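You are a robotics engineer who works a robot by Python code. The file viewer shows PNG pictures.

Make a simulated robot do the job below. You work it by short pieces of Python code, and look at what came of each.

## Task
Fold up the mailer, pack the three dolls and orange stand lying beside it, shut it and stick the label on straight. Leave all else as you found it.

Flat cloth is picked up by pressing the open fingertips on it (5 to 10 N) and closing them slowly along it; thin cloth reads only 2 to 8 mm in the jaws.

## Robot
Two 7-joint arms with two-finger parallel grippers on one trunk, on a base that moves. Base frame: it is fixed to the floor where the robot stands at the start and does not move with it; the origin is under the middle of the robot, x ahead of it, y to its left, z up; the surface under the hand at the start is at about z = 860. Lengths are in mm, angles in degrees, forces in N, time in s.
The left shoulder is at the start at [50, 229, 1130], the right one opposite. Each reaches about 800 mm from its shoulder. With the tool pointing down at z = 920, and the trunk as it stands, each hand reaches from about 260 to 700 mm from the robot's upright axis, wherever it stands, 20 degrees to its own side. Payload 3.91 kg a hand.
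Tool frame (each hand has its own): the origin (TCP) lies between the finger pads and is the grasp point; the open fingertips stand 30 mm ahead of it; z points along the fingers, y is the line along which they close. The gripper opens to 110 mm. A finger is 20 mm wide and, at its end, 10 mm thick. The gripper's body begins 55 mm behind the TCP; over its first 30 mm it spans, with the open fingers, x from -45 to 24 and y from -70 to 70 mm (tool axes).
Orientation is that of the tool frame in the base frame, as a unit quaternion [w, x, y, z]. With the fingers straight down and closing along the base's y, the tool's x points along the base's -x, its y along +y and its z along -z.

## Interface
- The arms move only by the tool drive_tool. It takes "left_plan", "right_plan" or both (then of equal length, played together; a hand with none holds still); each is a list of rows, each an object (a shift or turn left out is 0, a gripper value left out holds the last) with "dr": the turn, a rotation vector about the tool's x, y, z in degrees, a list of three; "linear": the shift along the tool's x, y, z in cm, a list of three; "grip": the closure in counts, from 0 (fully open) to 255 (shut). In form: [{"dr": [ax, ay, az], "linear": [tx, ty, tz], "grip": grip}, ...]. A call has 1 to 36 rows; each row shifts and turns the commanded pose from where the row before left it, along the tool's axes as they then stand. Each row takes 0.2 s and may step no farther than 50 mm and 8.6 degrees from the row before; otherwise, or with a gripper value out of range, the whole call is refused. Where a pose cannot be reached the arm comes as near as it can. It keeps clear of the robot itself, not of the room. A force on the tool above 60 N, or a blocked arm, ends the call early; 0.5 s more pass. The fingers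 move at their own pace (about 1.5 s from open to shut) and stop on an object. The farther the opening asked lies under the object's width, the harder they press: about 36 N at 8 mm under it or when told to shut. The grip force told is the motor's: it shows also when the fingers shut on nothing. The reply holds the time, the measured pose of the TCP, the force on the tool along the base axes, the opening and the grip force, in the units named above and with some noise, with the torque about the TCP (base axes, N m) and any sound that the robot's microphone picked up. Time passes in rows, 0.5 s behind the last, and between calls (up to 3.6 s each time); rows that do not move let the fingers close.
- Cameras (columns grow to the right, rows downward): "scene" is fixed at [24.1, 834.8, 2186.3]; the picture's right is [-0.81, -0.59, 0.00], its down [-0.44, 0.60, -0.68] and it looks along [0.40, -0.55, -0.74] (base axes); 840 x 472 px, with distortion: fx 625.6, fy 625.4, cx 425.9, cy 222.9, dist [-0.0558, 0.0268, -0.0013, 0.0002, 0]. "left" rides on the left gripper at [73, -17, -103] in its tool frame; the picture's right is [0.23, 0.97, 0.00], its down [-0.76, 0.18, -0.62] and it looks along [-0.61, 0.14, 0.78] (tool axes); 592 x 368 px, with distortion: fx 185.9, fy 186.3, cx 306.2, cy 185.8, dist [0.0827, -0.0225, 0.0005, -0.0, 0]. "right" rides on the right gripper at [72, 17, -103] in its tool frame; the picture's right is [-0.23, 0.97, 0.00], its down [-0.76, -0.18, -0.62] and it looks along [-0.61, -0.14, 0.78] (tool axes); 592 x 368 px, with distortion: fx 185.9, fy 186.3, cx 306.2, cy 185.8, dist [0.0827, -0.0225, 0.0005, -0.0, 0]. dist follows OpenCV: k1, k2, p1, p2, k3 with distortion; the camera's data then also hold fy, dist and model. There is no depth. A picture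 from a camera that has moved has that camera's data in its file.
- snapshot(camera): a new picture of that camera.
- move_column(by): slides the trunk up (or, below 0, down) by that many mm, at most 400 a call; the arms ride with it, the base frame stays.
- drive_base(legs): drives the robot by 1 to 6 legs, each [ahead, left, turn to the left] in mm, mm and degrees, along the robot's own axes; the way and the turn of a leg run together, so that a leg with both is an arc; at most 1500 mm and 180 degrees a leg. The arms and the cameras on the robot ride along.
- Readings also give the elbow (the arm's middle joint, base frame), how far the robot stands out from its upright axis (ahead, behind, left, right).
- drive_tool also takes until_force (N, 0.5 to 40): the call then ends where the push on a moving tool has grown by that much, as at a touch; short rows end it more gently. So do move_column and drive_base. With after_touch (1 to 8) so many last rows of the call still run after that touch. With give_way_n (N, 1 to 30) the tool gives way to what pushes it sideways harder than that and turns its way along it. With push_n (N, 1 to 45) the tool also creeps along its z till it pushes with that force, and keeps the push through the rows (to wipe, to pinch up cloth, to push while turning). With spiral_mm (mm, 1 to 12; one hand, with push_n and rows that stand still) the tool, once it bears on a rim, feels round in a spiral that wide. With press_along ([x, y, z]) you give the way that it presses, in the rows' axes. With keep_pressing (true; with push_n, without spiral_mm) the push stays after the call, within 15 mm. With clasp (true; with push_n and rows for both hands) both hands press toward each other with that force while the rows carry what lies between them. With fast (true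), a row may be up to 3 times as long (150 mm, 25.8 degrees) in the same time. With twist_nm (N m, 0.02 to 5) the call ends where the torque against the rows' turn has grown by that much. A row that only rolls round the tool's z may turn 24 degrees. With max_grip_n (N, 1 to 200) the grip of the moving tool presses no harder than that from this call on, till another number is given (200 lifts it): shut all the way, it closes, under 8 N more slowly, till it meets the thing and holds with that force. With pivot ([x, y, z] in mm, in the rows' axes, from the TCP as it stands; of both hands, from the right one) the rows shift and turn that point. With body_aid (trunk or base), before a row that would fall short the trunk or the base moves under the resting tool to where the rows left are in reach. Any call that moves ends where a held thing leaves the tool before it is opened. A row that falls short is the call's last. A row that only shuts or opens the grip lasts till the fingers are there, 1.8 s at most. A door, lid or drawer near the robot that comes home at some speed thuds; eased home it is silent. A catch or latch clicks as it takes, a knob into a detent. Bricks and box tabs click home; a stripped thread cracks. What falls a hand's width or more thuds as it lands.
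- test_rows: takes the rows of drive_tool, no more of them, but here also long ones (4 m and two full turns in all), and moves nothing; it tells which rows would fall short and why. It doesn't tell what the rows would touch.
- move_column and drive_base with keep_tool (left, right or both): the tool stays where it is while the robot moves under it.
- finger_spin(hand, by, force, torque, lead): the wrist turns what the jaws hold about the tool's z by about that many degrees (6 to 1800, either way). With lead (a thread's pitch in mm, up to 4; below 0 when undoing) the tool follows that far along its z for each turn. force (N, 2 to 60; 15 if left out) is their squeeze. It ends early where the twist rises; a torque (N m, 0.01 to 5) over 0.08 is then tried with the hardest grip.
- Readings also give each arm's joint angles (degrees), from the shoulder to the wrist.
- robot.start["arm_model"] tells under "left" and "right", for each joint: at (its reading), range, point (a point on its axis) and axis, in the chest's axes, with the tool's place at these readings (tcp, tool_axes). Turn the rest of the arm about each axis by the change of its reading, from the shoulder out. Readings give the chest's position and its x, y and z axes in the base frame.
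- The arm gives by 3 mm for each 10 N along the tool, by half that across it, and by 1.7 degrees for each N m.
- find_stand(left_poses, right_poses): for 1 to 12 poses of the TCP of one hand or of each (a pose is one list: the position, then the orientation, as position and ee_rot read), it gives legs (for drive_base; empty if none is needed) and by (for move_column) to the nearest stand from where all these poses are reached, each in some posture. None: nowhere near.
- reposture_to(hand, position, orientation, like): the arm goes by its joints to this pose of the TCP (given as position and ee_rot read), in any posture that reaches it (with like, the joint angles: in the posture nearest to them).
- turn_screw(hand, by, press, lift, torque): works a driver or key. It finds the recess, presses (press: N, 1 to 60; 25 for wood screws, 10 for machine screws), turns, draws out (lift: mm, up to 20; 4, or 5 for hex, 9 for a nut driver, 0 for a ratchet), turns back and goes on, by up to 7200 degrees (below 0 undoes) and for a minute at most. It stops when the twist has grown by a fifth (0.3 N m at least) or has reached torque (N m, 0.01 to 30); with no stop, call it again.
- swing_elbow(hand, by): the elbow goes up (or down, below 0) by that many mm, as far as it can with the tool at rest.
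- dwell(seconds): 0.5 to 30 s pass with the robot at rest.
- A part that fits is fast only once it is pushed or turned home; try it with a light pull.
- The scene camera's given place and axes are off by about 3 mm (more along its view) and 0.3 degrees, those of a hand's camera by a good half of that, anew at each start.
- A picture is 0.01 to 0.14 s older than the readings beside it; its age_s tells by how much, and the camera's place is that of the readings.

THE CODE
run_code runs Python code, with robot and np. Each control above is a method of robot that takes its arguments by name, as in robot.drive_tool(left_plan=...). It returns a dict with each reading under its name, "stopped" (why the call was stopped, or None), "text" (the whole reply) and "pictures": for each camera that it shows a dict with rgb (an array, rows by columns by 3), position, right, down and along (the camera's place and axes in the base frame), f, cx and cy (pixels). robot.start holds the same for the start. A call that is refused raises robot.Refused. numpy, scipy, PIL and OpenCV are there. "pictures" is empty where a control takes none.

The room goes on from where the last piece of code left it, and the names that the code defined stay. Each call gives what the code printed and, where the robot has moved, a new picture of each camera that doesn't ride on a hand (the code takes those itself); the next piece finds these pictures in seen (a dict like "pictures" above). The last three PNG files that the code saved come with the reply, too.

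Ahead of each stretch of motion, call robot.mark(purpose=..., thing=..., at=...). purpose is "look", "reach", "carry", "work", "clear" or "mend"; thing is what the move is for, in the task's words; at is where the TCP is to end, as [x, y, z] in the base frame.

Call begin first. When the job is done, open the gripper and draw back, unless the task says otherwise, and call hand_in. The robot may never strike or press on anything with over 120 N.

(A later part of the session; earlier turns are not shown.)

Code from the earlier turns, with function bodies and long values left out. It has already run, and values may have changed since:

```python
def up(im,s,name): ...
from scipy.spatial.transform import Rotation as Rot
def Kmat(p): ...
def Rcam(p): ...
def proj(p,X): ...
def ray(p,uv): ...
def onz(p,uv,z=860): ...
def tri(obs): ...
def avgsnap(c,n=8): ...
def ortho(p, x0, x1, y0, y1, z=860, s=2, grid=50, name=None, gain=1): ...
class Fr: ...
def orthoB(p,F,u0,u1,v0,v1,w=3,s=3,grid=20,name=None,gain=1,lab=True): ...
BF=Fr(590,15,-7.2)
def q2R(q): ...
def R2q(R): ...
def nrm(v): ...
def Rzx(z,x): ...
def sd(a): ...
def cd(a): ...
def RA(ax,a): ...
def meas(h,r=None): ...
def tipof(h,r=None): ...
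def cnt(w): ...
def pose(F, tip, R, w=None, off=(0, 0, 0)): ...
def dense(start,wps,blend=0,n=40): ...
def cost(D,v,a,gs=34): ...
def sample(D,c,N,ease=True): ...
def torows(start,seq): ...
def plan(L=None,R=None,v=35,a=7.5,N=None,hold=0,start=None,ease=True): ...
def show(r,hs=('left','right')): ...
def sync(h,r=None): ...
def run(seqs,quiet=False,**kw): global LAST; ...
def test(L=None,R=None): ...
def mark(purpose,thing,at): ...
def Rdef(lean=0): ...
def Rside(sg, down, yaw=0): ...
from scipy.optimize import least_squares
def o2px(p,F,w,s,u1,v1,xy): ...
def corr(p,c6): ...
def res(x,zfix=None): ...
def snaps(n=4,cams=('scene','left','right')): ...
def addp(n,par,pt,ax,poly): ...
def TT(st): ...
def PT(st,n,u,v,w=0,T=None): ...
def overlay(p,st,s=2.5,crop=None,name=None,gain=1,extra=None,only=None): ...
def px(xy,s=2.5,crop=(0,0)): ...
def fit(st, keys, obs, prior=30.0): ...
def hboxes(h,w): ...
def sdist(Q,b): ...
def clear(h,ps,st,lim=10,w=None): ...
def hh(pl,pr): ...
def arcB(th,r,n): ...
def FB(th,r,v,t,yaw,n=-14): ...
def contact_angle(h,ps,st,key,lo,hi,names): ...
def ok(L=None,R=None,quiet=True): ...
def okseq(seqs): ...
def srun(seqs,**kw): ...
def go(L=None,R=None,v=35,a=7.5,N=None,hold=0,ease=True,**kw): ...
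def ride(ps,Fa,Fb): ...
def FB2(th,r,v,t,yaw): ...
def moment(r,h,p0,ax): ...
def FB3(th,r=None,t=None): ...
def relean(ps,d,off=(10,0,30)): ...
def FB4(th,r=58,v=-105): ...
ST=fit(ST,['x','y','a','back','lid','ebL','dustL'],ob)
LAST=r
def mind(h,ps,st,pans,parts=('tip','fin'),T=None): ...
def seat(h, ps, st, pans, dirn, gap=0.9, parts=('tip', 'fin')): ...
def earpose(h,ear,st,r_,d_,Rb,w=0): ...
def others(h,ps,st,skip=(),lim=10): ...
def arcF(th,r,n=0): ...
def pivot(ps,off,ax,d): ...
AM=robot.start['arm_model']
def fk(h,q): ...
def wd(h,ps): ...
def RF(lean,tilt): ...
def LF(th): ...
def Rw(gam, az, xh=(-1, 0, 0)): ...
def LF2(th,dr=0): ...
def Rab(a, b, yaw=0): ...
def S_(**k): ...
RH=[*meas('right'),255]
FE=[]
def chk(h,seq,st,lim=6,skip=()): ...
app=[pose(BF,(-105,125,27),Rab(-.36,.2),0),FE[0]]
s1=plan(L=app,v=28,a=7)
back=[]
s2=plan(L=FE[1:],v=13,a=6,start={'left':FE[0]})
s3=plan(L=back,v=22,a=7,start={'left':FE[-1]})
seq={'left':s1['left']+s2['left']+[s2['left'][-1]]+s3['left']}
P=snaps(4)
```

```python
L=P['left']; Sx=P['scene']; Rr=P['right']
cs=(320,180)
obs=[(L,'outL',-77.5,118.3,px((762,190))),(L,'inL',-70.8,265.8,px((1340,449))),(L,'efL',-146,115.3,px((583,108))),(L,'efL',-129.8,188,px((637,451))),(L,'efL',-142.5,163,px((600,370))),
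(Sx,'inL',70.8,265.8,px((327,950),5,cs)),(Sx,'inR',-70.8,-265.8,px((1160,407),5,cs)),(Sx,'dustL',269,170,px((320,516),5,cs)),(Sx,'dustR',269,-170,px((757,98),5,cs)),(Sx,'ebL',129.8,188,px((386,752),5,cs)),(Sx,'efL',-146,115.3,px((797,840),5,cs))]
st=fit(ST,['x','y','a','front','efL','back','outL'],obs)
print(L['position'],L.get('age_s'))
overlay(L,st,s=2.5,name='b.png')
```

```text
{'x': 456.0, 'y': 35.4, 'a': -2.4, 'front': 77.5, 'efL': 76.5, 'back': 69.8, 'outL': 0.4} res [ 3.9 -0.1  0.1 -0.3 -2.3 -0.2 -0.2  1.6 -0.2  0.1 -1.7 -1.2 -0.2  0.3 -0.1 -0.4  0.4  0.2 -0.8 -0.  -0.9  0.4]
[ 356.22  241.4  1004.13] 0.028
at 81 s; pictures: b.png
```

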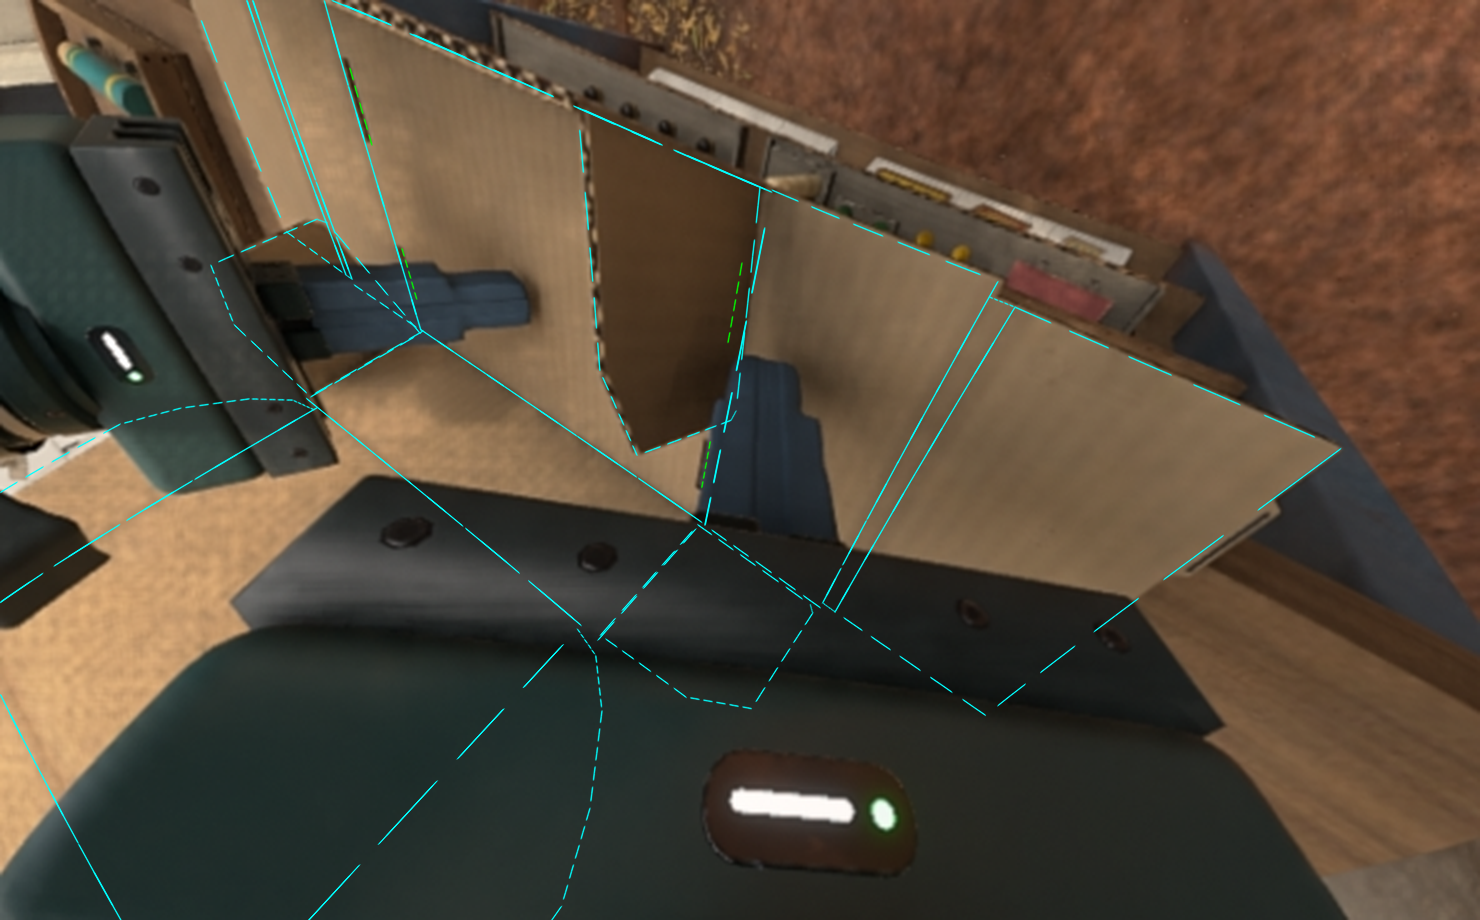

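```python
ST.update(x=456.0,y=35.0,a=-2.4,front=77.5,efL=76.5,back=69.8); BF.set(456,35,-2.4,862)
BE=[]
for ph,om,r_,a,b in [(-5,70,27,.1,1.15),(0,76,24,.1,1.15),(4,90,19,.1,1.15),(15,94,18,.08,1.15),(30,92,16,0,1.1),(50,90,14,-.1,1.0),(70,89,13,-.2,.9),(90,89,13,-.28,.8),(110,89,13,-.33,.75),(130,89,13,-.37,.72),(147,89,13,-.4,.72),(161,89,13,-.4,.72)]:
    st=S_(back=om,ebL=ph); ps,d=earpose('left','ebL',st,r_,56,Rab(a,b)); BE.append(ps)
    print(ph,BF.B(ps[0]+30*ps[1][:,2]).round(0),d[1:],'wd',wd('left',ps),others('left',ps,st,('ebL',),12),hh(ps,RH)[0])
back=[]
for ph,om,r_,a,b in [(140,89,13,-.38,.72),(115,90,13,-.33,.75),(92,91,12,-.28,.8),(68,91,13,-.25,.8)]:
    st=S_(back=om,ebL=ph); ps,d=earpose('left','ebL',st,r_,56,Rab(a,b)); back.append(ps)
app=[pose(BF,(20,185,26),Rab(0,.95),0),pose(BF,(75,206,25),Rab(.05,1.15),0),pose(BF,(106,203,22),Rab(.1,1.15),0),pose(BF,(117,187,20),Rab(.1,1.15),0),BE[0]]
s1=plan(L=app,v=30,a=7)
print(len(s1['left']),chk('left',s1['left'],ST,9),[wd('left',p) for p in s1['left']])
s2=plan(L=BE[1:],v=13,a=6,start={'left':BE[0]})
s3=plan(L=back,v=22,a=7,start={'left':BE[-1]})
print(okseq({'left':s1['left']+s2['left']+s3['left']}))
```

```text
-5 [111. 169.  18.] ('fin-', 'ebL', (132, 183)) wd 573 [(10.3, 'tip+', 'table')] (149.4, 'body', 'cam')
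0 [100. 171.  21.] ('fin-', 'ebL', (131, 184)) wd 562 [] (146.9, 'body', 'cam')
4 [ 84. 172.  21.] ('tip-', 'ebL', (103, 167)) wd 548 [] (143.2, 'body', 'cam')
15 [ 72. 172.  20.] ('tip-', 'ebL', (103, 167)) wd 534 [(11.1, 'tip+', 'outL', (77, 179)), (11.8, 'tip+', 'table')] (141.3, 'body', 'cam')
30 [ 59. 170.  17.] ('tip-', 'ebL', (99, 171)) wd 510 [(9.3, 'tip+', 'outL', (54, 178)), (10.1, 'tip+', 'table')] (135.4, 'body', 'cam')
50 [ 42. 161.  16.] ('tip-', 'ebL', (99, 175)) wd 473 [(7.8, 'tip+', 'outL', (34, 166)), (8.4, 'tip+', 'table')] (121.4, 'body', 'cam')
70 [ 29. 145.  16.] ('tip-', 'ebL', (95, 179)) wd 436 [(7.4, 'tip+', 'outL', (18, 154)), (8.0, 'tip+', 'table')] (100.4, 'body', 'cam')
90 [ 21. 125.  16.] ('tip-', 'ebL', (95, 179)) wd 407 [(7.5, 'tip+', 'outL', (14, 134)), (8.0, 'tip+', 'table')] (75.1, 'body', 'cam')
110 [ 21. 106.  16.] ('tip-', 'ebL', (99, 167)) wd 393 [(7.2, 'tip+', 'base', (11, 113)), (7.9, 'tip+', 'table'), (8.4, 'tip+', 'outL', (11, 118))] (54.0, 'body', 'cam')
130 [27. 88. 16.] ('tip-', 'ebL', (99, 171)) wd 389 [(5.2, 'body', 'efL', (-129, 188)), (7.1, 'tip+', 'base', (19, 93)), (7.7, 'tip+', 'table')] (35.8, 'body', 'cam')
147 [38. 74. 15.] ('tip-', 'ebL', (99, 171)) wd 394 [(6.7, 'tip+', 'base', (31, 81)), (7.4, 'tip+', 'table'), (8.0, 'body', 'efL', (-129, 188))] (24.5, 'body', 'cam')
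161 [48. 66. 15.] ('tip-', 'ebL', (99, 175)) wd 404 [(6.4, 'tip+', 'base', (39, 73)), (7.2, 'tip+', 'table'), (10.3, 'cam', 'efL', (-144, 131))] (17.4, 'body', 'cam')
9 [(0, (7.4, 'tip-', 'efL', (-90, 187))), (8, (6.5, 'fin-', 'ebL', (132, 183)))] [400, 426, 458, 490, 522, 553, 579, 579, 573]
left hand would fall short: row 7 (row 7: joint 7 at its end (1 is at the shoulder); short by 19.0 mm and 1.0 degrees; another posture of the arm reaches the last pose; with body_aid the robot looks for a place from which the rows are in reach)
False
at 81 s; pictures: scene
```

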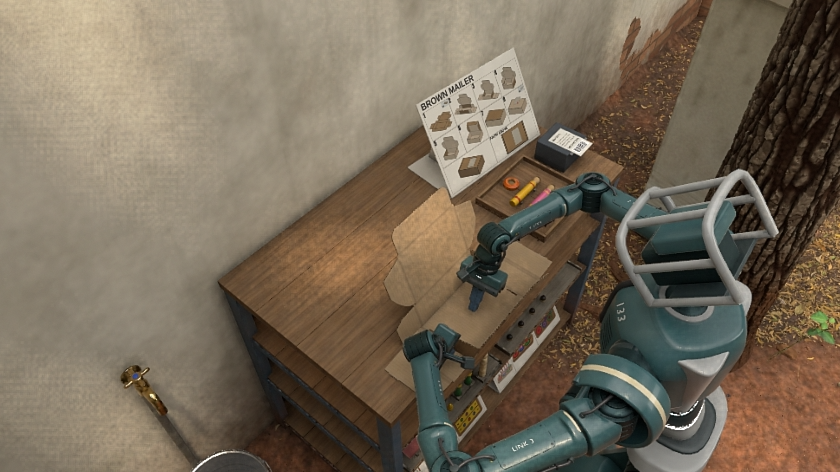

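```python
BE=[]
for ph,om,r_,a,b,yw in [(-5,70,27,.1,1.15,22),(0,76,24,.1,1.15,22),(4,90,19,.1,1.15,22),(15,94,18,.08,1.15,20),(30,92,16,0,1.1,16),(50,90,15,-.1,1.0,12),(70,89,14,-.18,.9,8),(90,89,14,-.24,.8,4),(110,89,14,-.26,.72,2),(130,89,14,-.28,.68,0),(147,89,14,-.32,.68,0),(161,89,14,-.36,.7,0)]:
    st=S_(back=om,ebL=ph); ps,d=earpose('left','ebL',st,r_,56,Rab(a,b,yw)); BE.append(ps)
    print(ph,BF.B(ps[0]+30*ps[1][:,2]).round(0),d[1:],'wd',wd('left',ps),[o for o in others('left',ps,st,('ebL',),14) if o[1]!='tip+'],clear('left',ps,st,14)[3:5],hh(ps,RH)[0])
back=[]
for ph,om,r_,a,b,yw in [(140,89,14,-.3,.68,0),(115,90,14,-.26,.72,2),(92,91,13,-.24,.8,6),(68,91,14,-.24,.8,12)]:
    st=S_(back=om,ebL=ph); ps,d=earpose('left','ebL',st,r_,56,Rab(a,b,yw)); back.append(ps)
app=[pose(BF,(15,188,26),Rab(0,.95,8),0),pose(BF,(75,208,25),Rab(.05,1.15,18),0),pose(BF,(106,205,22),Rab(.1,1.15,22),0),pose(BF,(119,188,20),Rab(.1,1.15,22),0),BE[0]]
s1=plan(L=app,v=30,a=7)
print(len(s1['left']),chk('left',s1['left'],ST,9),[wd('left',p) for p in s1['left']])
s2=plan(L=BE[1:],v=13,a=6,start={'left':BE[0]})
s3=plan(L=back,v=22,a=7,start={'left':BE[-1]})
print(okseq({'left':s1['left']+s2['left']+s3['left']}))
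```

```text
-5 [108. 170.  19.] ('fin+', 'ebL', (117, 188)) wd 570 [] [(2.6, 'tip-', 'ebL', (119, 187)), (9.7, 'tip+', 'table')] (157.8, 'body', 'cam')
0 [ 97. 171.  21.] ('tip+', 'ebL', (105, 188)) wd 560 [] [(2.4, 'tip-', 'ebL', (117, 188)), (11.8, 'tip+', 'table')] (153.8, 'body', 'cam')
4 [ 87. 172.  21.] ('tip+', 'ebL', (95, 179)) wd 550 [] [(6.0, 'fin-', 'ebL', (115, 188)), (11.1, 'tip+', 'table')] (149.9, 'body', 'cam')
15 [ 73. 173.  20.] ('tip+', 'ebL', (91, 179)) wd 535 [] [(9.1, 'fin-', 'ebL', (115, 188)), (9.2, 'tip+', 'outL', (77, 181))] (144.1, 'body', 'cam')
30 [ 58. 169.  17.] ('tip-', 'ebL', (103, 167)) wd 508 [] [(8.4, 'tip+', 'table'), (8.9, 'fin-', 'ebL', (123, 179))] (132.8, 'body', 'cam')
50 [ 42. 161.  17.] ('tip-', 'ebL', (99, 171)) wd 473 [(13.3, 'body', 'dustL', (205, 166))] [(9.4, 'tip+', 'table'), (9.5, 'fin-', 'ebL', (123, 183))] (118.5, 'body', 'cam')
70 [ 28. 145.  17.] ('tip-', 'ebL', (99, 175)) wd 439 [] [(9.0, 'tip+', 'outL', (18, 150)), (9.9, 'tip+', 'table')] (99.4, 'body', 'cam')
90 [ 21. 125.  17.] ('tip-', 'ebL', (95, 179)) wd 413 [] [(9.6, 'tip+', 'table'), (10.4, 'fin-', 'ebL', (119, 187))] (76.0, 'body', 'cam')
110 [ 21. 106.  17.] ('tip-', 'ebL', (99, 167)) wd 402 [] [(9.6, 'tip+', 'table'), (9.8, 'tip+', 'outL', (11, 118))] (52.4, 'body', 'cam')
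130 [27. 88. 17.] ('tip-', 'ebL', (99, 171)) wd 400 [(10.3, 'body', 'efL', (-129, 188))] [(9.5, 'tip+', 'table'), (10.1, 'fin-', 'ebL', (123, 167))] (33.4, 'body', 'cam')
147 [37. 75. 17.] ('tip-', 'ebL', (99, 171)) wd 403 [(12.6, 'body', 'efL', (-129, 188))] [(9.0, 'tip+', 'table'), (10.0, 'fin-', 'ebL', (123, 171))] (21.7, 'body', 'cam')
161 [48. 66. 16.] ('tip-', 'ebL', (99, 175)) wd 408 [(11.0, 'motor', 'dustL', (161, 132))] [(8.5, 'tip+', 'table'), (10.4, 'fin-', 'ebL', (123, 171))] (15.7, 'body', 'cam')
9 [(0, (8.6, 'tip-', 'efL', (-90, 187))), (8, (6.9, 'fin+', 'ebL', (115, 188)))] [400, 427, 459, 492, 525, 556, 581, 579, 570]
True
at 81 s; pictures: scene
```

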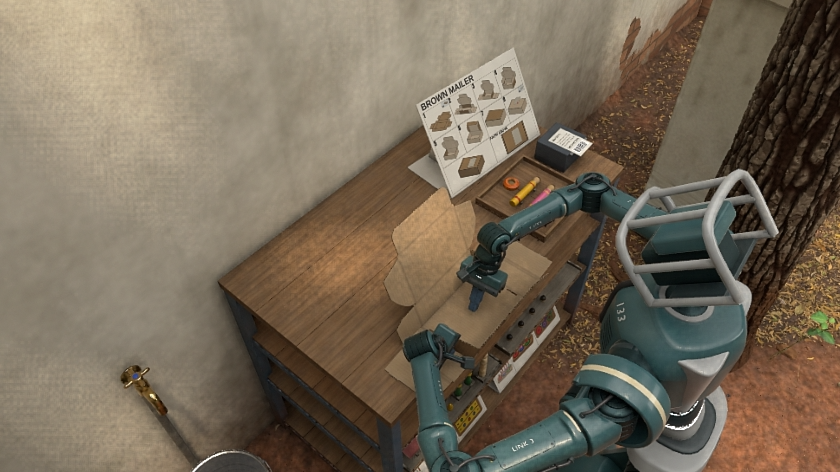

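```python
print([clear('right',RH,S_(back=b),12)[2:4] for b in (85,90,94)])
mark('reach','left rear ear of the mailer',BE[0][0])
r=srun(s1)
P=snaps(3,('left','scene'))
overlay(P['left'],ST,s=2.5,name='b.png')
overlay(P['scene'],ST,s=5,crop=(320,180,600,420),name='a.png')
```

```text
[[(1.1, 'tip+', 'table'), (1.1, 'tip-', 'table')], [(0.8, 'tip-', 'base', (3, -10)), (1.1, 'tip+', 'table')], [(0.8, 'tip-', 'base', (3, -10)), (1.1, 'tip+', 'table')]]
t 82.8 stopped: None {}
left tipB [105.6 170.3  19.6] err [-2.1  0.9  0.3] rot 0.3 F [0.6, 0.1, 0.2] w 0.1 gf 27.7 q [78.5, 38.5, -89.9, 50.1, -42.5, 79.6, -158.8]
right tipB [ 4.4 -2.9  3.6] err [ 2.9  1.3 11.1] rot 1.2 F [0.1, -2.1, 21.7] w 0.0 gf 28.2 q [78.5, 19.3, -85.9, 89.9, -94.0, 73.3, -23.3]
  > left joints allow a turn about the tool's z of: [10.0, -350.0]
at 83 s; pictures: scene, b.png, a.png
```

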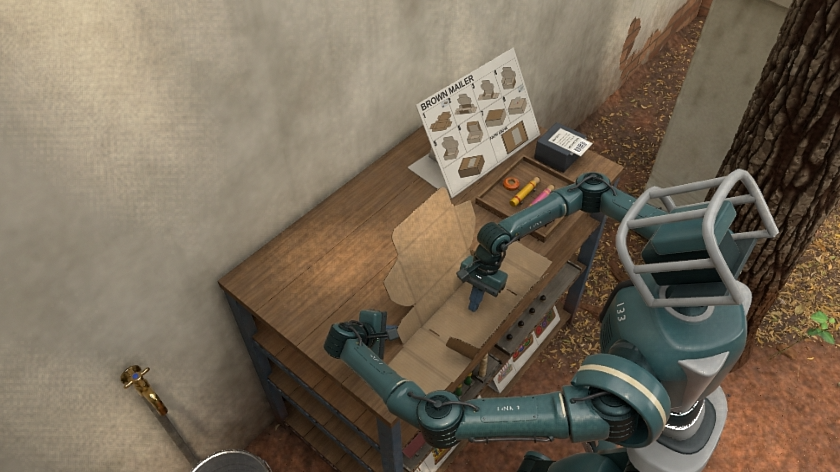

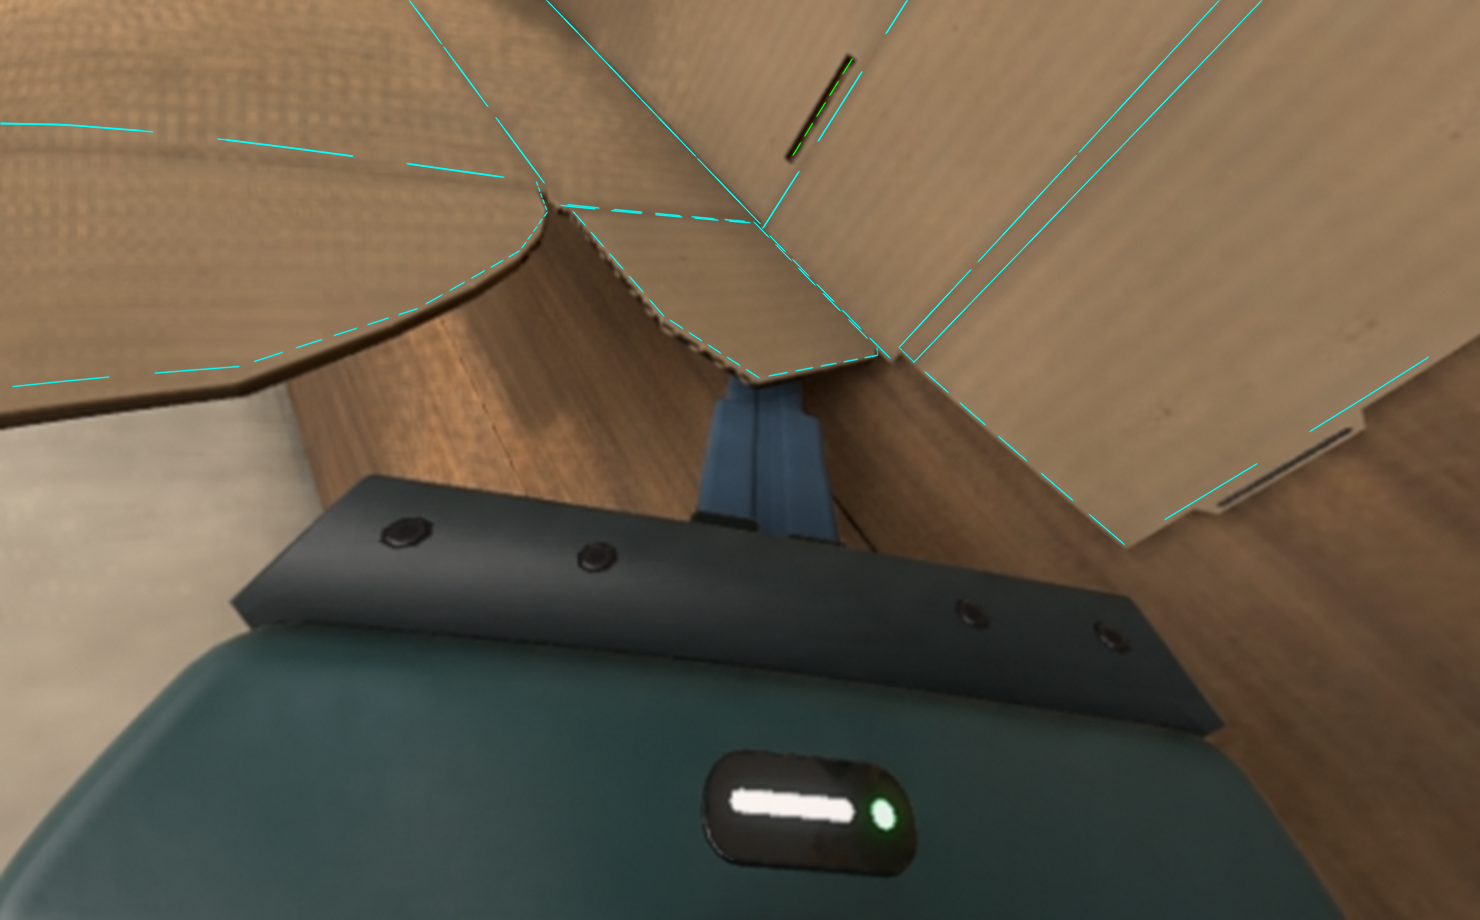

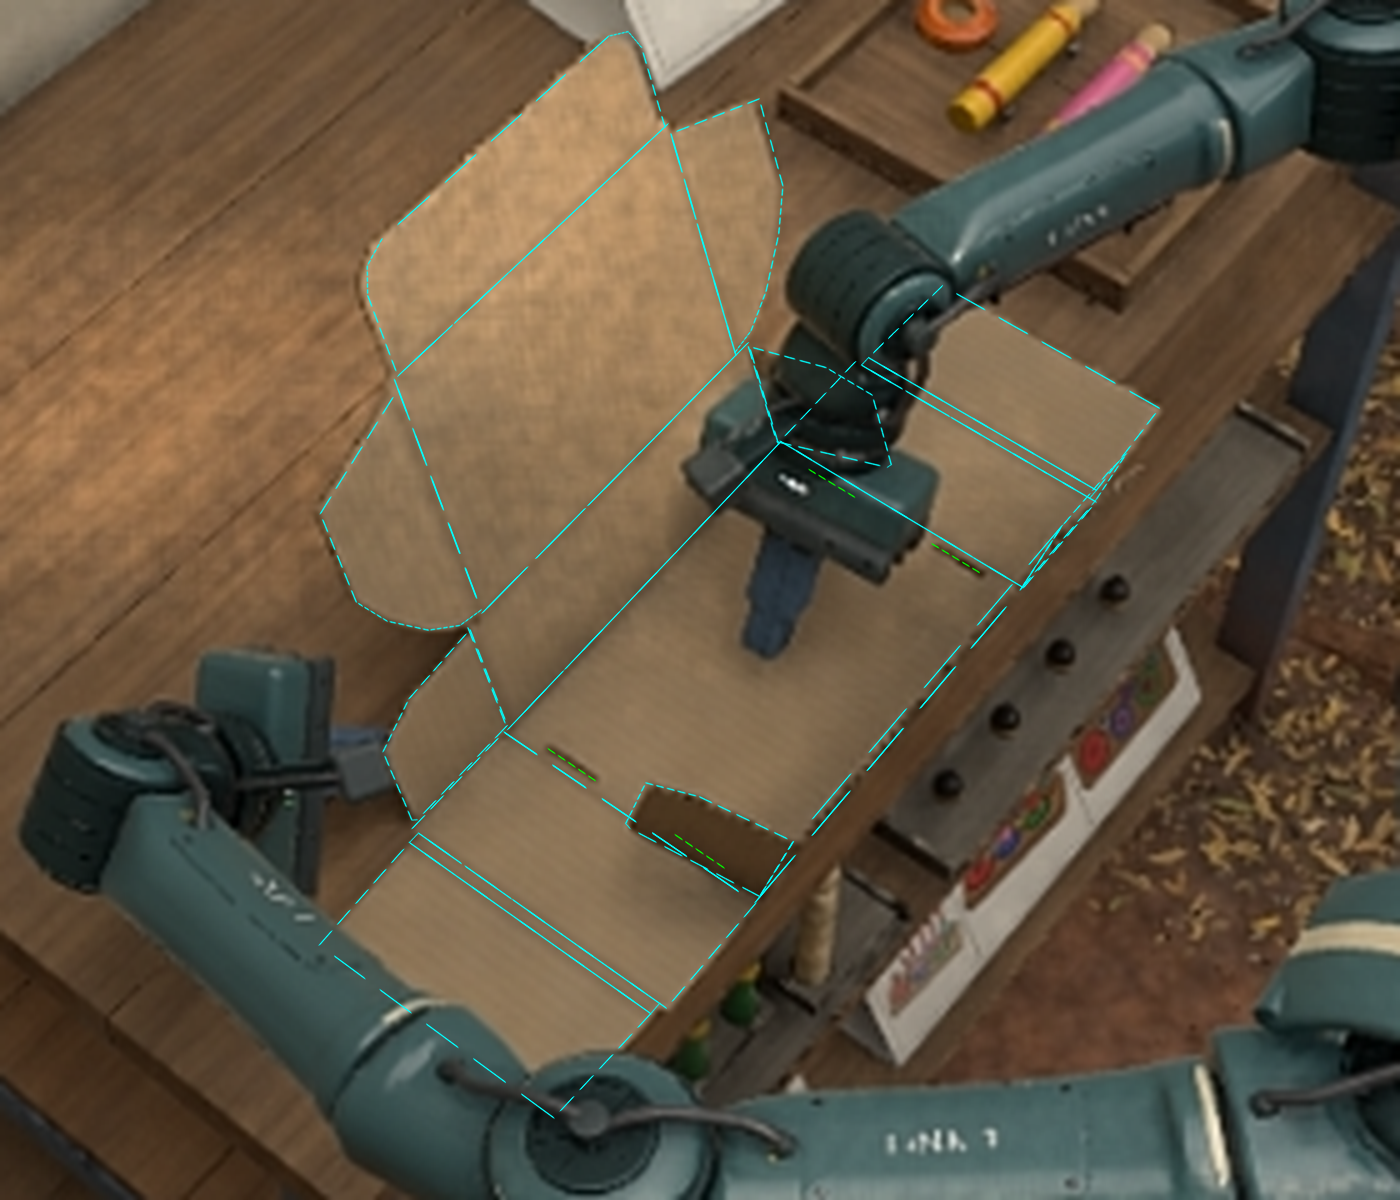

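```python
mark('work','left rear ear of the mailer',back[-1][0])
r=srun({'left':s2['left']+[s2['left'][-1]]+s3['left']})
ST['ebL']=82; ST['back']=78
P=snaps(4)
overlay(P['scene'],ST,s=5,crop=(320,180,600,420),name='a.png')
overlay(P['left'],ST,s=2.5,name='b.png')
```

```text
t 87.9 stopped: None {}
left tipB [ 26.6 148.5  16.1] err [-2.8  0.7  1.2] rot 0.3 F [-1.0, -1.0, 0.7] w 0.1 gf 27.7 q [80.3, 60.9, -93.2, 99.4, -66.7, 49.7, -144.5]
right tipB [ 4.4 -2.8  3.6] err [ 2.9  1.4 11.1] rot 1.2 F [-0.3, -1.9, 22.1] w 0.0 gf 28.5 q [78.6, 19.3, -85.9, 89.9, -93.9, 73.4, -23.3]
  > left joints allow a turn about the tool's z of: [30.0, -340.0]
at 88 s; pictures: scene, a.png, b.png
```

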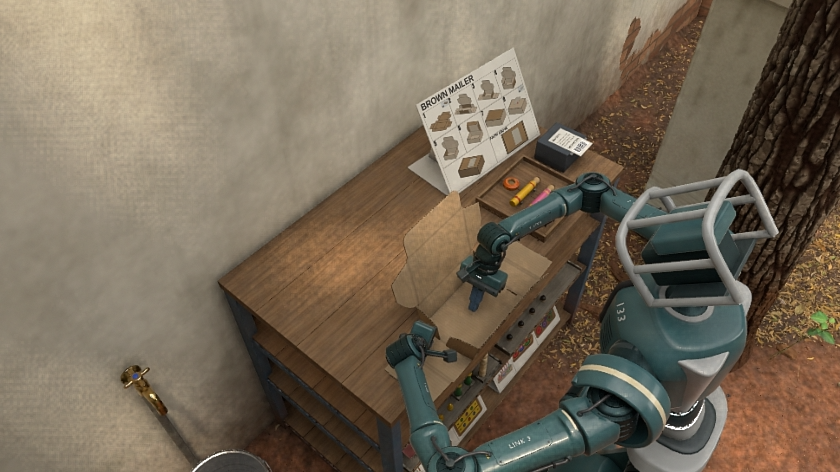

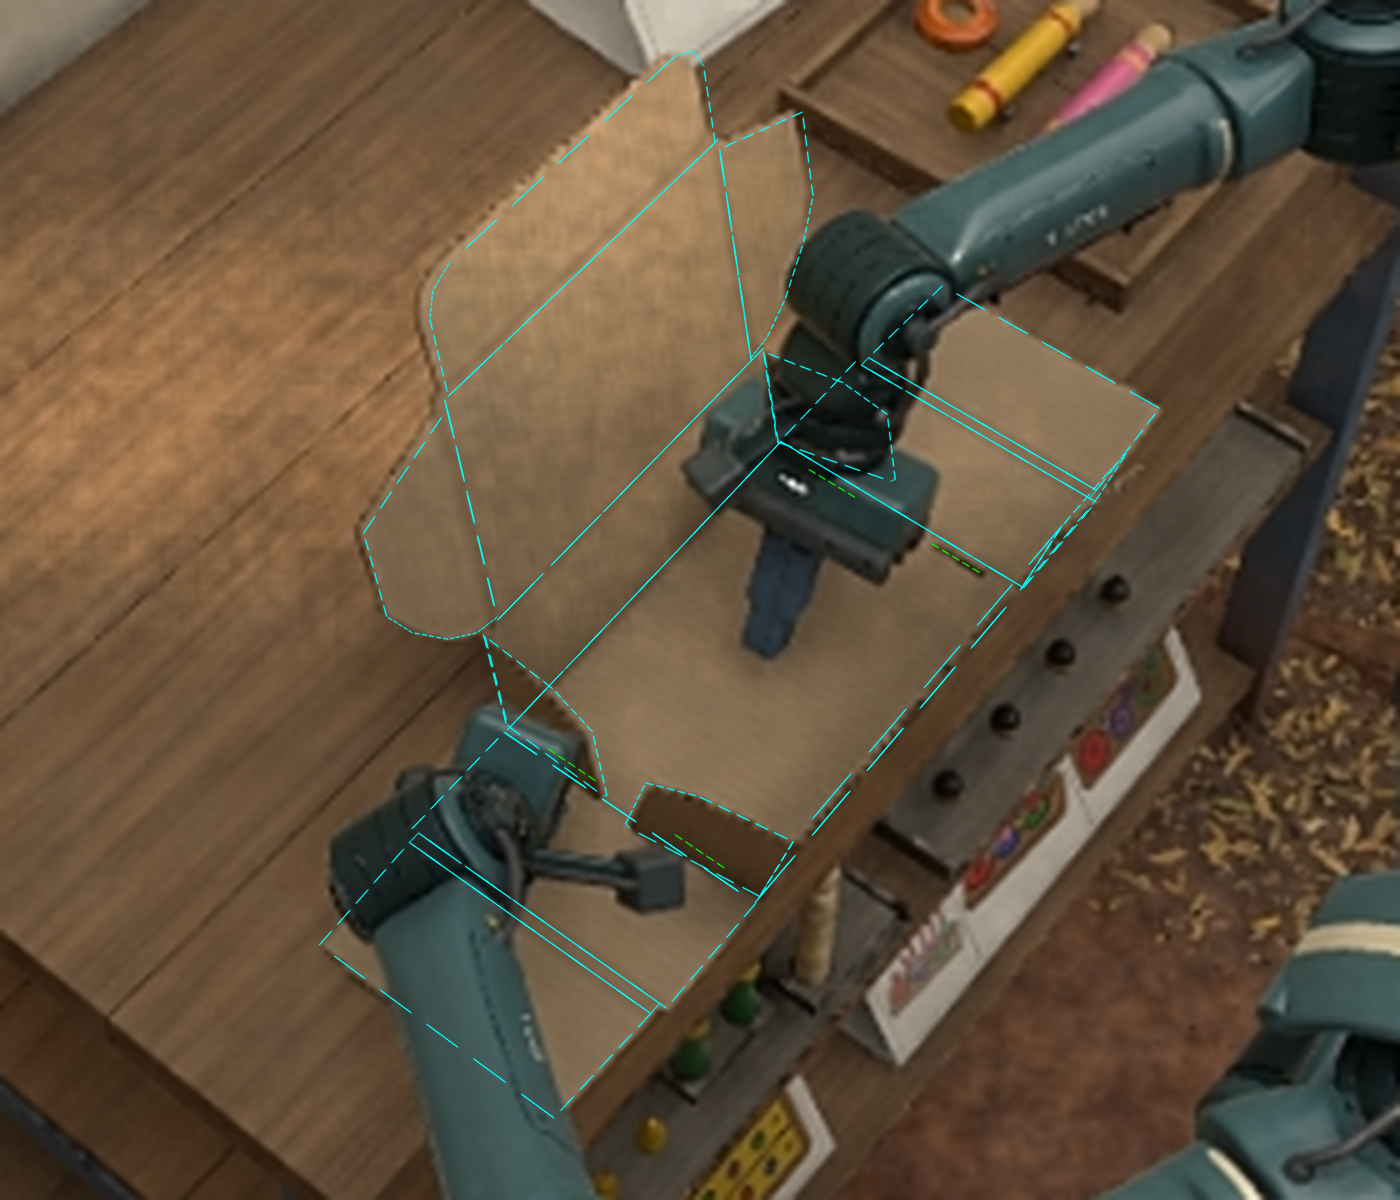

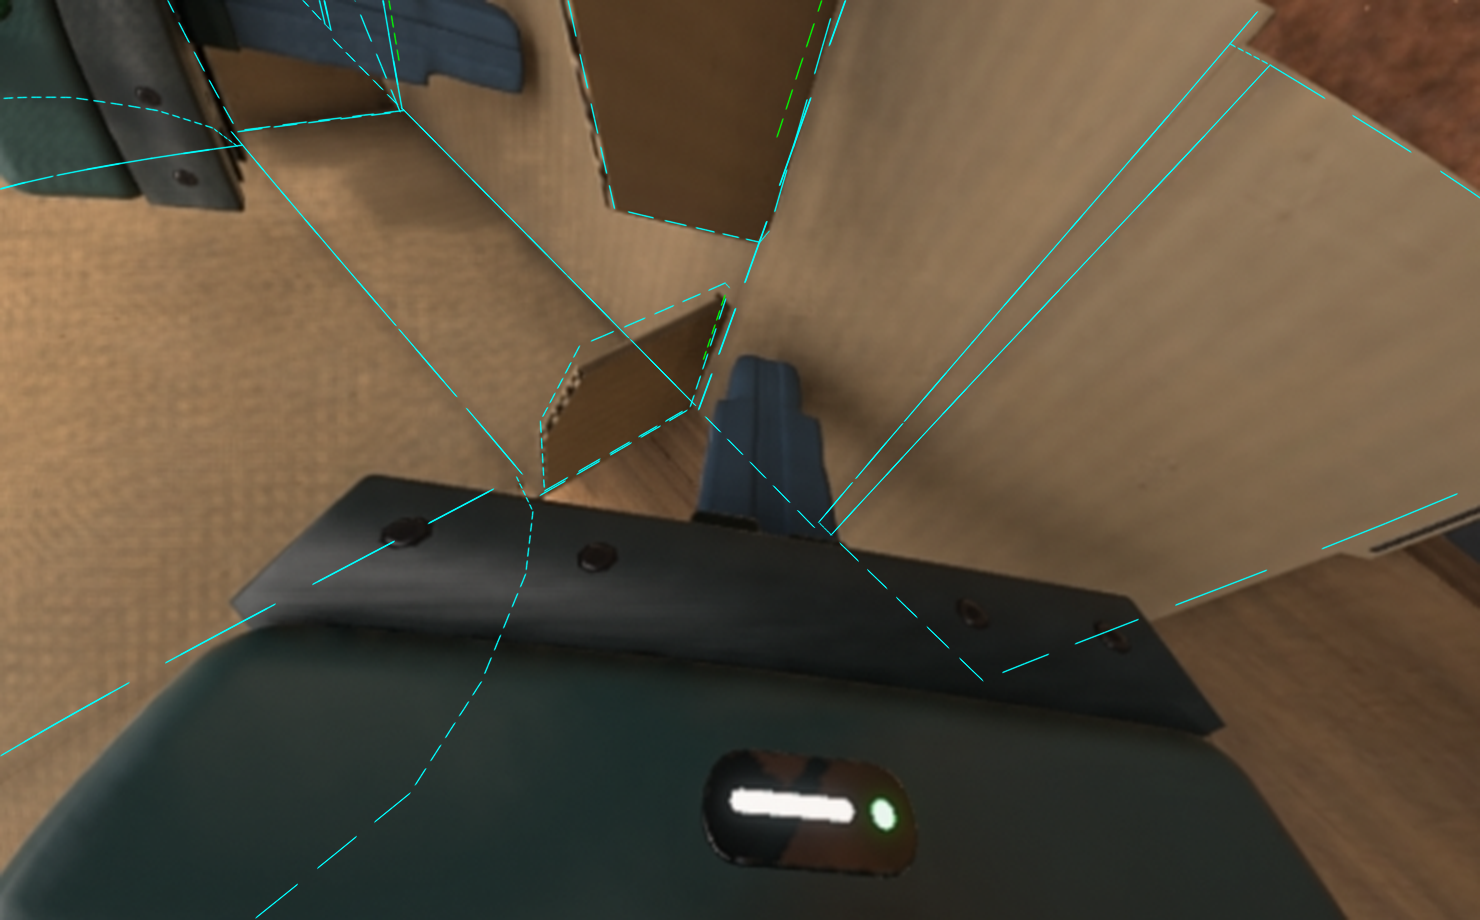

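```python
L=P['left']; Sx=P['scene']
obs=[(L,'outL',-77.5,189.5,px((1273,12))),(L,'efL',-129.8,188,px((609,209))),(L,'efL',-79.3,188,px((766,243))),(L,'ebL',129.8,188,px((580,369))),(L,'ebL',79.3,188,px((728,293))),(L,'ebL',146,115.3,px((543,495))),
(Sx,'inL',70.8,265.8,px((322,950),5,cs)),(Sx,'inR',-70.8,-265.8,px((1160,407),5,cs)),(Sx,'dustL',269,170,px((358,535),5,cs)),(Sx,'dustR',269,-170,px((799,112),5,cs)),(Sx,'efL',-146,115.3,px((797,840),5,cs))]
st=fit(ST,['x','y','a','front','efL','back','ebL'],obs)
ST.update(st); BF.set(ST['x'],ST['y'],ST['a'],862)
def pinchP(sd_,al,rho,r_=45,ut=-44,w=None,split=.5,pitch=0,camin=True):
    # tool along +u on the inner panel; sd_='L'/'R'
    sv=1 if sd_=='L' else -1
    st=S_(**{'out'+sd_:al,'rim'+sd_:rho*split,'in'+sd_:rho*(1-split)})
    Ri,ti=TT(st)['in'+sd_]
    tip=Ri@np.array([ut,sv*(196.3+r_),-0.9])+ti
    Rl=Rzx([cd(pitch),-sv*sd(pitch),0],[0,-sv if camin else sv,0])
    Rw_=Ri@Rl
    return [tip-30*Rw_[:,2],Rw_,None if w is None else cnt(w)],st
pre,_=pinchP('L',0,0,ut=-88,w=30); g0,_=pinchP('L',0,0,w=30)
way=[pose(BF,(-10,190,40),Rab(-.6,.7,25),6),pose(BF,(-62,228,42),Rzx([.85,-.2,-.5],[-.3,-1,-.2]),20),pose(BF,(-92,240,14),Rzx([1,-.03,-.15],[0,-1,0]),30),pre,g0]
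s1=plan(L=way,v=35,a=8)
print(len(s1['left']),chk('left',s1['left'],ST,12),[wd('left',p) for p in s1['left']])
print(okseq(s1))
roll=[pinchP('L',0,t,w=0) for t in range(0,141,20)]+[pinchP('L',a,138-a,w=0) for a in (10,20,35,50,65,80)]
for ps,st in roll: print(round(st['outL']),round(st['rimL']*2),BF.B(ps[0]).round(0),wd('left',ps),others('left',ps,st,('inL',),12))
print(ok(way+[p for p,s in roll]))
```

```text
{'x': 455.0, 'y': 36.6, 'a': -2.6, 'front': 78.1, 'efL': 78.4, 'back': 75.6, 'ebL': 79.7} res [-0.7  0.1  1.7 -0.3 -0.7 -0.8  0.2 -0.5  2.5 -0.5  1.8  0.2 -0.9 -0.6  0.1  0.9 -1.7 -1.3 -1.8 -0.4 -1.2  0.8]
15 [] [408, 374, 337, 313, 290, 269, 249, 232, 227, 233, 244, 262, 298, 310, 317]
left hand would fall short: row 8, 9, 10, 11, 12, 13, 14, 15 (row 8: joint 5 at its end (1 is at the shoulder); short by 12.0 mm and 7.0 degrees; another posture of the arm reaches the last pose; with body_aid the robot looks for a place from which the rows are in reach)
False
0 0 [-74. 241.   1.] 317 []
0 20 [-74. 239.  18.] 302 []
0 40 [-74. 231.  32.] 288 []
0 60 [-74. 219.  44.] 277 []
0 80 [-74. 203.  50.] 269 []
0 100 [-74. 187.  51.] 267 []
0 120 [-74. 171.  47.] 270 []
0 140 [-74. 158.  38.] 278 []
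10 128 [-74. 157.  51.] 267 []
20 118 [-74. 154.  64.] 257 []
35 103 [-74. 144.  80.] 245 [(5.6, 'fin-', 'efL', (-144, 139)), (5.9, 'tip-', 'efL', (-142, 163)), (10.8, 'fin-', 'front', (-147, 116))]
50 88 [-74. 131.  94.] 236 [(6.6, 'fin-', 'efL', (-144, 139)), (7.0, 'tip-', 'efL', (-142, 163)), (11.2, 'fin-', 'front', (-147, 116))]
65 73 [-74. 114. 104.] 233 []
80 58 [-74.  96. 109.] 234 []
left hand would fall short: row 10, 11, 12, 13, 14, 15, 16, 17, 18, 19 (row 10: joint 5, 7 at its end (1 is at the shoulder); short by 6.0 mm and 6.0 degrees; another posture of the arm reaches the last pose; with body_aid the robot looks for a place from which the rows are in reach)
False
at 88 s; pictures: scene
```

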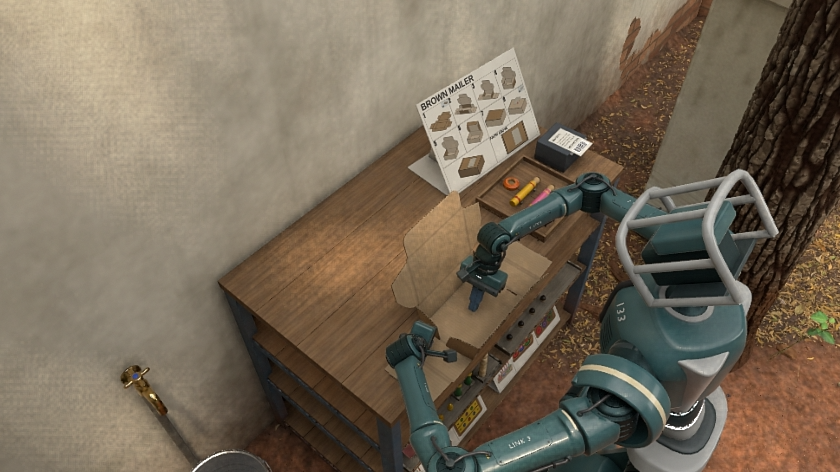

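```python
for pitch in (75,60):
    print('pitch',pitch)
    g0,_=pinchP('L',0,0,r_=42,ut=-52,w=30,pitch=pitch)
    pre=[g0[0]-42*g0[1][:,2],g0[1],g0[2]]
    way=[pose(BF,(0,205,35),Rab(-.3,1.3,14),10),pose(BF,(-45,268,28),g0[1].T.T*0+BF.R.T@RA(BF.R[:,0],22)@g0[1],24),pre,g0]
    s1=plan(L=way,v=35,a=8)
    print(len(s1['left']),chk('left',s1['left'],ST,10),[wd('left',p) for p in s1['left']])
    print(okseq(s1))
    roll=[pinchP('L',0,t,r_=42,ut=-52,w=0,pitch=pitch) for t in (0,20,40,60,80,100,110,118)]+[pinchP('L',a,120+a*.08-a,r_=42,ut=-52,w=0,pitch=pitch) for a in (10,20,35,50,65,75)]
    for ps,st in roll: print(round(st['outL']),round(st['rimL']*2),BF.B(ps[0]).round(0),wd('left',ps),others('left',ps,st,('inL',),14),hh(ps,RH)[0])
    print(ok(way+[p for p,s in roll]))
```

```text
pitch 75
10 [(4, (7.9, 'tip+', 'inL', (-50, 265))), (5, (8.0, 'tip+', 'inL', (-58, 265))), (6, (9.5, 'tip+', 'inL', (-64, 265)))] [427, 431, 438, 443, 454, 471, 490, 509, 499, 493]
left hand would fall short: row 8 (row 8: joint 6, 7 at its end (1 is at the shoulder); short by 9.0 mm and 4.0 degrees; another posture of the arm reaches the last pose; with body_aid the robot looks for a place from which the rows are in reach)
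False
0 0 [-60. 267.   1.] 493 [] (239.4, 'tip-', 'tip-')
0 20 [-60. 263.  26.] 441 [] (227.7, 'tip-', 'cam')
0 40 [-60. 251.  49.] 389 [] (209.6, 'body', 'cam')
0 60 [-60. 232.  66.] 343 [] (160.5, 'body', 'cam')
0 80 [-60. 208.  76.] 312 [] (112.2, 'body', 'cam')
0 100 [-60. 182.  77.] 306 [] (74.2, 'body', 'cam')
0 110 [-60. 170.  74.] 313 [] (62.1, 'body', 'cam')
0 118 [-60. 160.  71.] 323 [(9.5, 'body', 'front', (-147, 76))] (49.2, 'wrist', 'cam')
10 111 [-60. 156.  82.] 326 [] (46.4, 'wrist', 'cam')
20 102 [-60. 151.  93.] 327 [] (45.9, 'wrist', 'cam')
35 88 [-60. 140. 109.] 332 [] (41.2, 'motor', 'cam')
50 74 [-60. 125. 122.] 340 [] (33.8, 'motor', 'cam')
65 60 [-60. 108. 132.] 350 [] (25.6, 'body', 'wrist')
75 51 [-60.  94. 135.] 357 [] (17.7, 'body', 'wrist')
left hand would fall short: row 3 (row 3: joint 6, 7 at its end (1 is at the shoulder); short by 9.0 mm and 4.0 degrees; another posture of the arm reaches the last pose; with body_aid the robot looks for a place from which the rows are in reach)
False
pitch 60
11 [(5, (7.0, 'tip+', 'inL', (-52, 265))), (6, (4.5, 'tip+', 'inL', (-62, 265))), (7, (6.2, 'tip+', 'inL', (-70, 265)))] [427, 431, 436, 423, 415, 412, 426, 442, 459, 453, 449]
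True
0 0 [-67. 264.   1.] 449 [] (236.9, 'tip-', 'tip-')
0 20 [-67. 260.  25.] 397 [] (227.3, 'tip-', 'cam')
0 40 [-67. 249.  47.] 343 [] (212.7, 'tip-', 'cam')
0 60 [-67. 230.  64.] 295 [] (167.5, 'body', 'cam')
0 80 [-67. 207.  73.] 262 [] (123.3, 'body', 'cam')
0 100 [-67. 183.  74.] 255 [] (93.9, 'body', 'cam')
0 110 [-67. 171.  72.] 262 [] (90.2, 'body', 'cam')
0 118 [-67. 162.  68.] 273 [(6.9, 'body', 'front', (-147, 78))] (80.0, 'body', 'body')
10 111 [-67. 157.  79.] 276 [(13.2, 'body', 'front', (-147, 74))] (74.3, 'motor', 'cam')
20 102 [-67. 153.  91.] 276 [] (69.2, 'motor', 'cam')
35 88 [-67. 142. 107.] 280 [] (61.3, 'motor', 'cam')
50 74 [-67. 127. 120.] 287 [] (56.3, 'motor', 'cam')
65 60 [-67. 109. 129.] 298 [] (44.2, 'body', 'body')
75 51 [-67.  96. 133.] 306 [] (33.6, 'body', 'body')
True
at 88 s; pictures: scene
```

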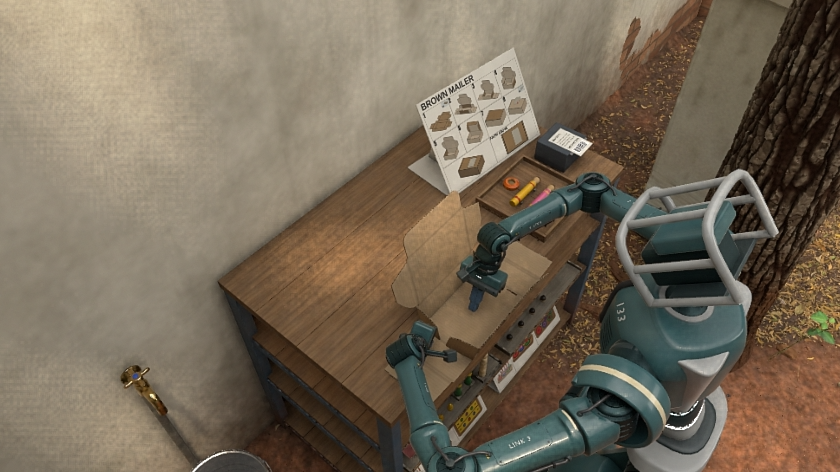

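```python
def ikseq(h,seq,q0=None,show_=True):
    q=np.array(LAST[h+'_joint angles'] if q0 is None else q0,float); ch=np.array(LAST['chest position']); out=[]
    rg=np.array(AM[h]['range'])
    for ps in seq:
        qp=q.copy()
        def f(x):
            p,R,_=fk(h,x)
            return np.r_[(p+ch-ps[0]),np.degrees(Rot.from_matrix(R.T@ps[1]).as_rotvec())*3,(x-qp)*0.02*np.array([2,1,2,1,.5,.5,.5])]
        so=least_squares(f,np.clip(q,rg[:,0]+.01,rg[:,1]-.01),bounds=(rg[:,0],rg[:,1])); q=so.x; out.append(q.copy())
        if show_: print(q.round(0),round(float(np.linalg.norm(so.fun[:6])),1),(fk(h,q)[2][3]+ch).round(0))
    return out
pitch=60
g0,_=pinchP('L',0,0,r_=42,ut=-52,w=30,pitch=pitch)
pre=[g0[0]-46*g0[1][:,2],g0[1],g0[2]]
way=[pose(BF,(0,205,38),Rab(-.3,1.3,14),10),pose(BF,(-50,272,32),BF.R.T@RA(BF.R[:,0],22)@g0[1],24),pre,g0]
s1=plan(L=way,v=35,a=8)
print(chk('left',s1['left'],ST,10))
roll=[pinchP('L',0,t,r_=42,ut=-52,w=0,pitch=pitch) for t in (0,20,40,60,80,100,110,118)]+[pinchP('L',a,120+a*.08-a,r_=42,ut=-52,w=0,pitch=pitch) for a in (10,20,35,50,65,75)]
_=ikseq('left',s1['left']+[p for p,s in roll])
```

```text
[(6, (8.6, 'tip+', 'inL', (-66, 265))), (7, (9.7, 'tip+', 'inL', (-70, 265)))]
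[  80.   63.  -93.   99.  -61.   49. -150.] 0.0 [ 204.  497. 1105.]
[  79.   68.  -94.   98.  -51.   50. -160.] 0.0 [ 181.  509. 1108.]
[  78.   73.  -94.   97.  -40.   52. -171.] 0.0 [ 155.  520. 1110.]
[  29.   76.  -42.  100.  -46.   53. -172.] 0.4 [ 105.  526. 1065.]
[  -6.   65.    1.  103.  -56.   59. -172.] 0.1 [  55.  509. 1000.]
[ -13.   46.   20.  103.  -66.   70. -172.] 0.0 [ 21. 458. 926.]
[  -9.   33.   26.   99.  -70.   82. -172.] 0.0 [ 27. 407. 881.]
[  -5.   24.   32.   94.  -73.   92. -172.] 0.0 [ 40. 362. 854.]
[  -3.   17.   37.   90.  -74.   98. -172.] 0.0 [ 52. 331. 841.]
[  -1.   14.   35.   92.  -77.   97. -171.] 0.0 [ 60. 314. 836.]
[  -0.   12.   34.   93.  -79.   96. -171.] 0.0 [ 64. 305. 833.]
[  -0.   12.   34.   93.  -79.   96. -171.] 0.0 [ 64. 305. 833.]
[   0.   15.   34.  106.  -92.   97. -167.] 0.0 [ 68. 318. 837.]
[   3.   16.   30.  119. -108.  101. -163.] 0.0 [ 83. 326. 841.]
[   8.   16.   21.  130. -128.  110. -162.] 0.0 [111. 319. 843.]
[  13.   21.    4.  137. -146.  115. -158.] 0.0 [134. 338. 856.]
[  30.   41.  -32.  138. -149.  115. -136.] 0.1 [186. 423. 934.]
[  53.   47.  -62.  137. -145.  115. -120.] 0.1 [ 237.  441. 1007.]
[  73.   44.  -86.  134. -139.  115. -109.] 0.1 [ 277.  428. 1065.]
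[  82.   41.  -93.  134. -134.  115. -105.] 0.0 [ 294.  417. 1097.]
[  86.   39.  -96.  134. -130.  115. -103.] 0.0 [ 301.  410. 1116.]
[  92.   36.  -98.  133. -124.  115. -100.] 0.0 [ 312.  395. 1142.]
[  97.   32. -100.  131. -119.  115.  -97.] 0.0 [ 322.  375. 1164.]
[ 100.   27. -101.  129. -115.  115.  -95.] 0.0 [ 331.  351. 1182.]
[ 102.   24. -102.  128. -112.  115.  -93.] 0.0 [ 336.  334. 1191.]
at 88 s; pictures: none, as the robot has not moved
```

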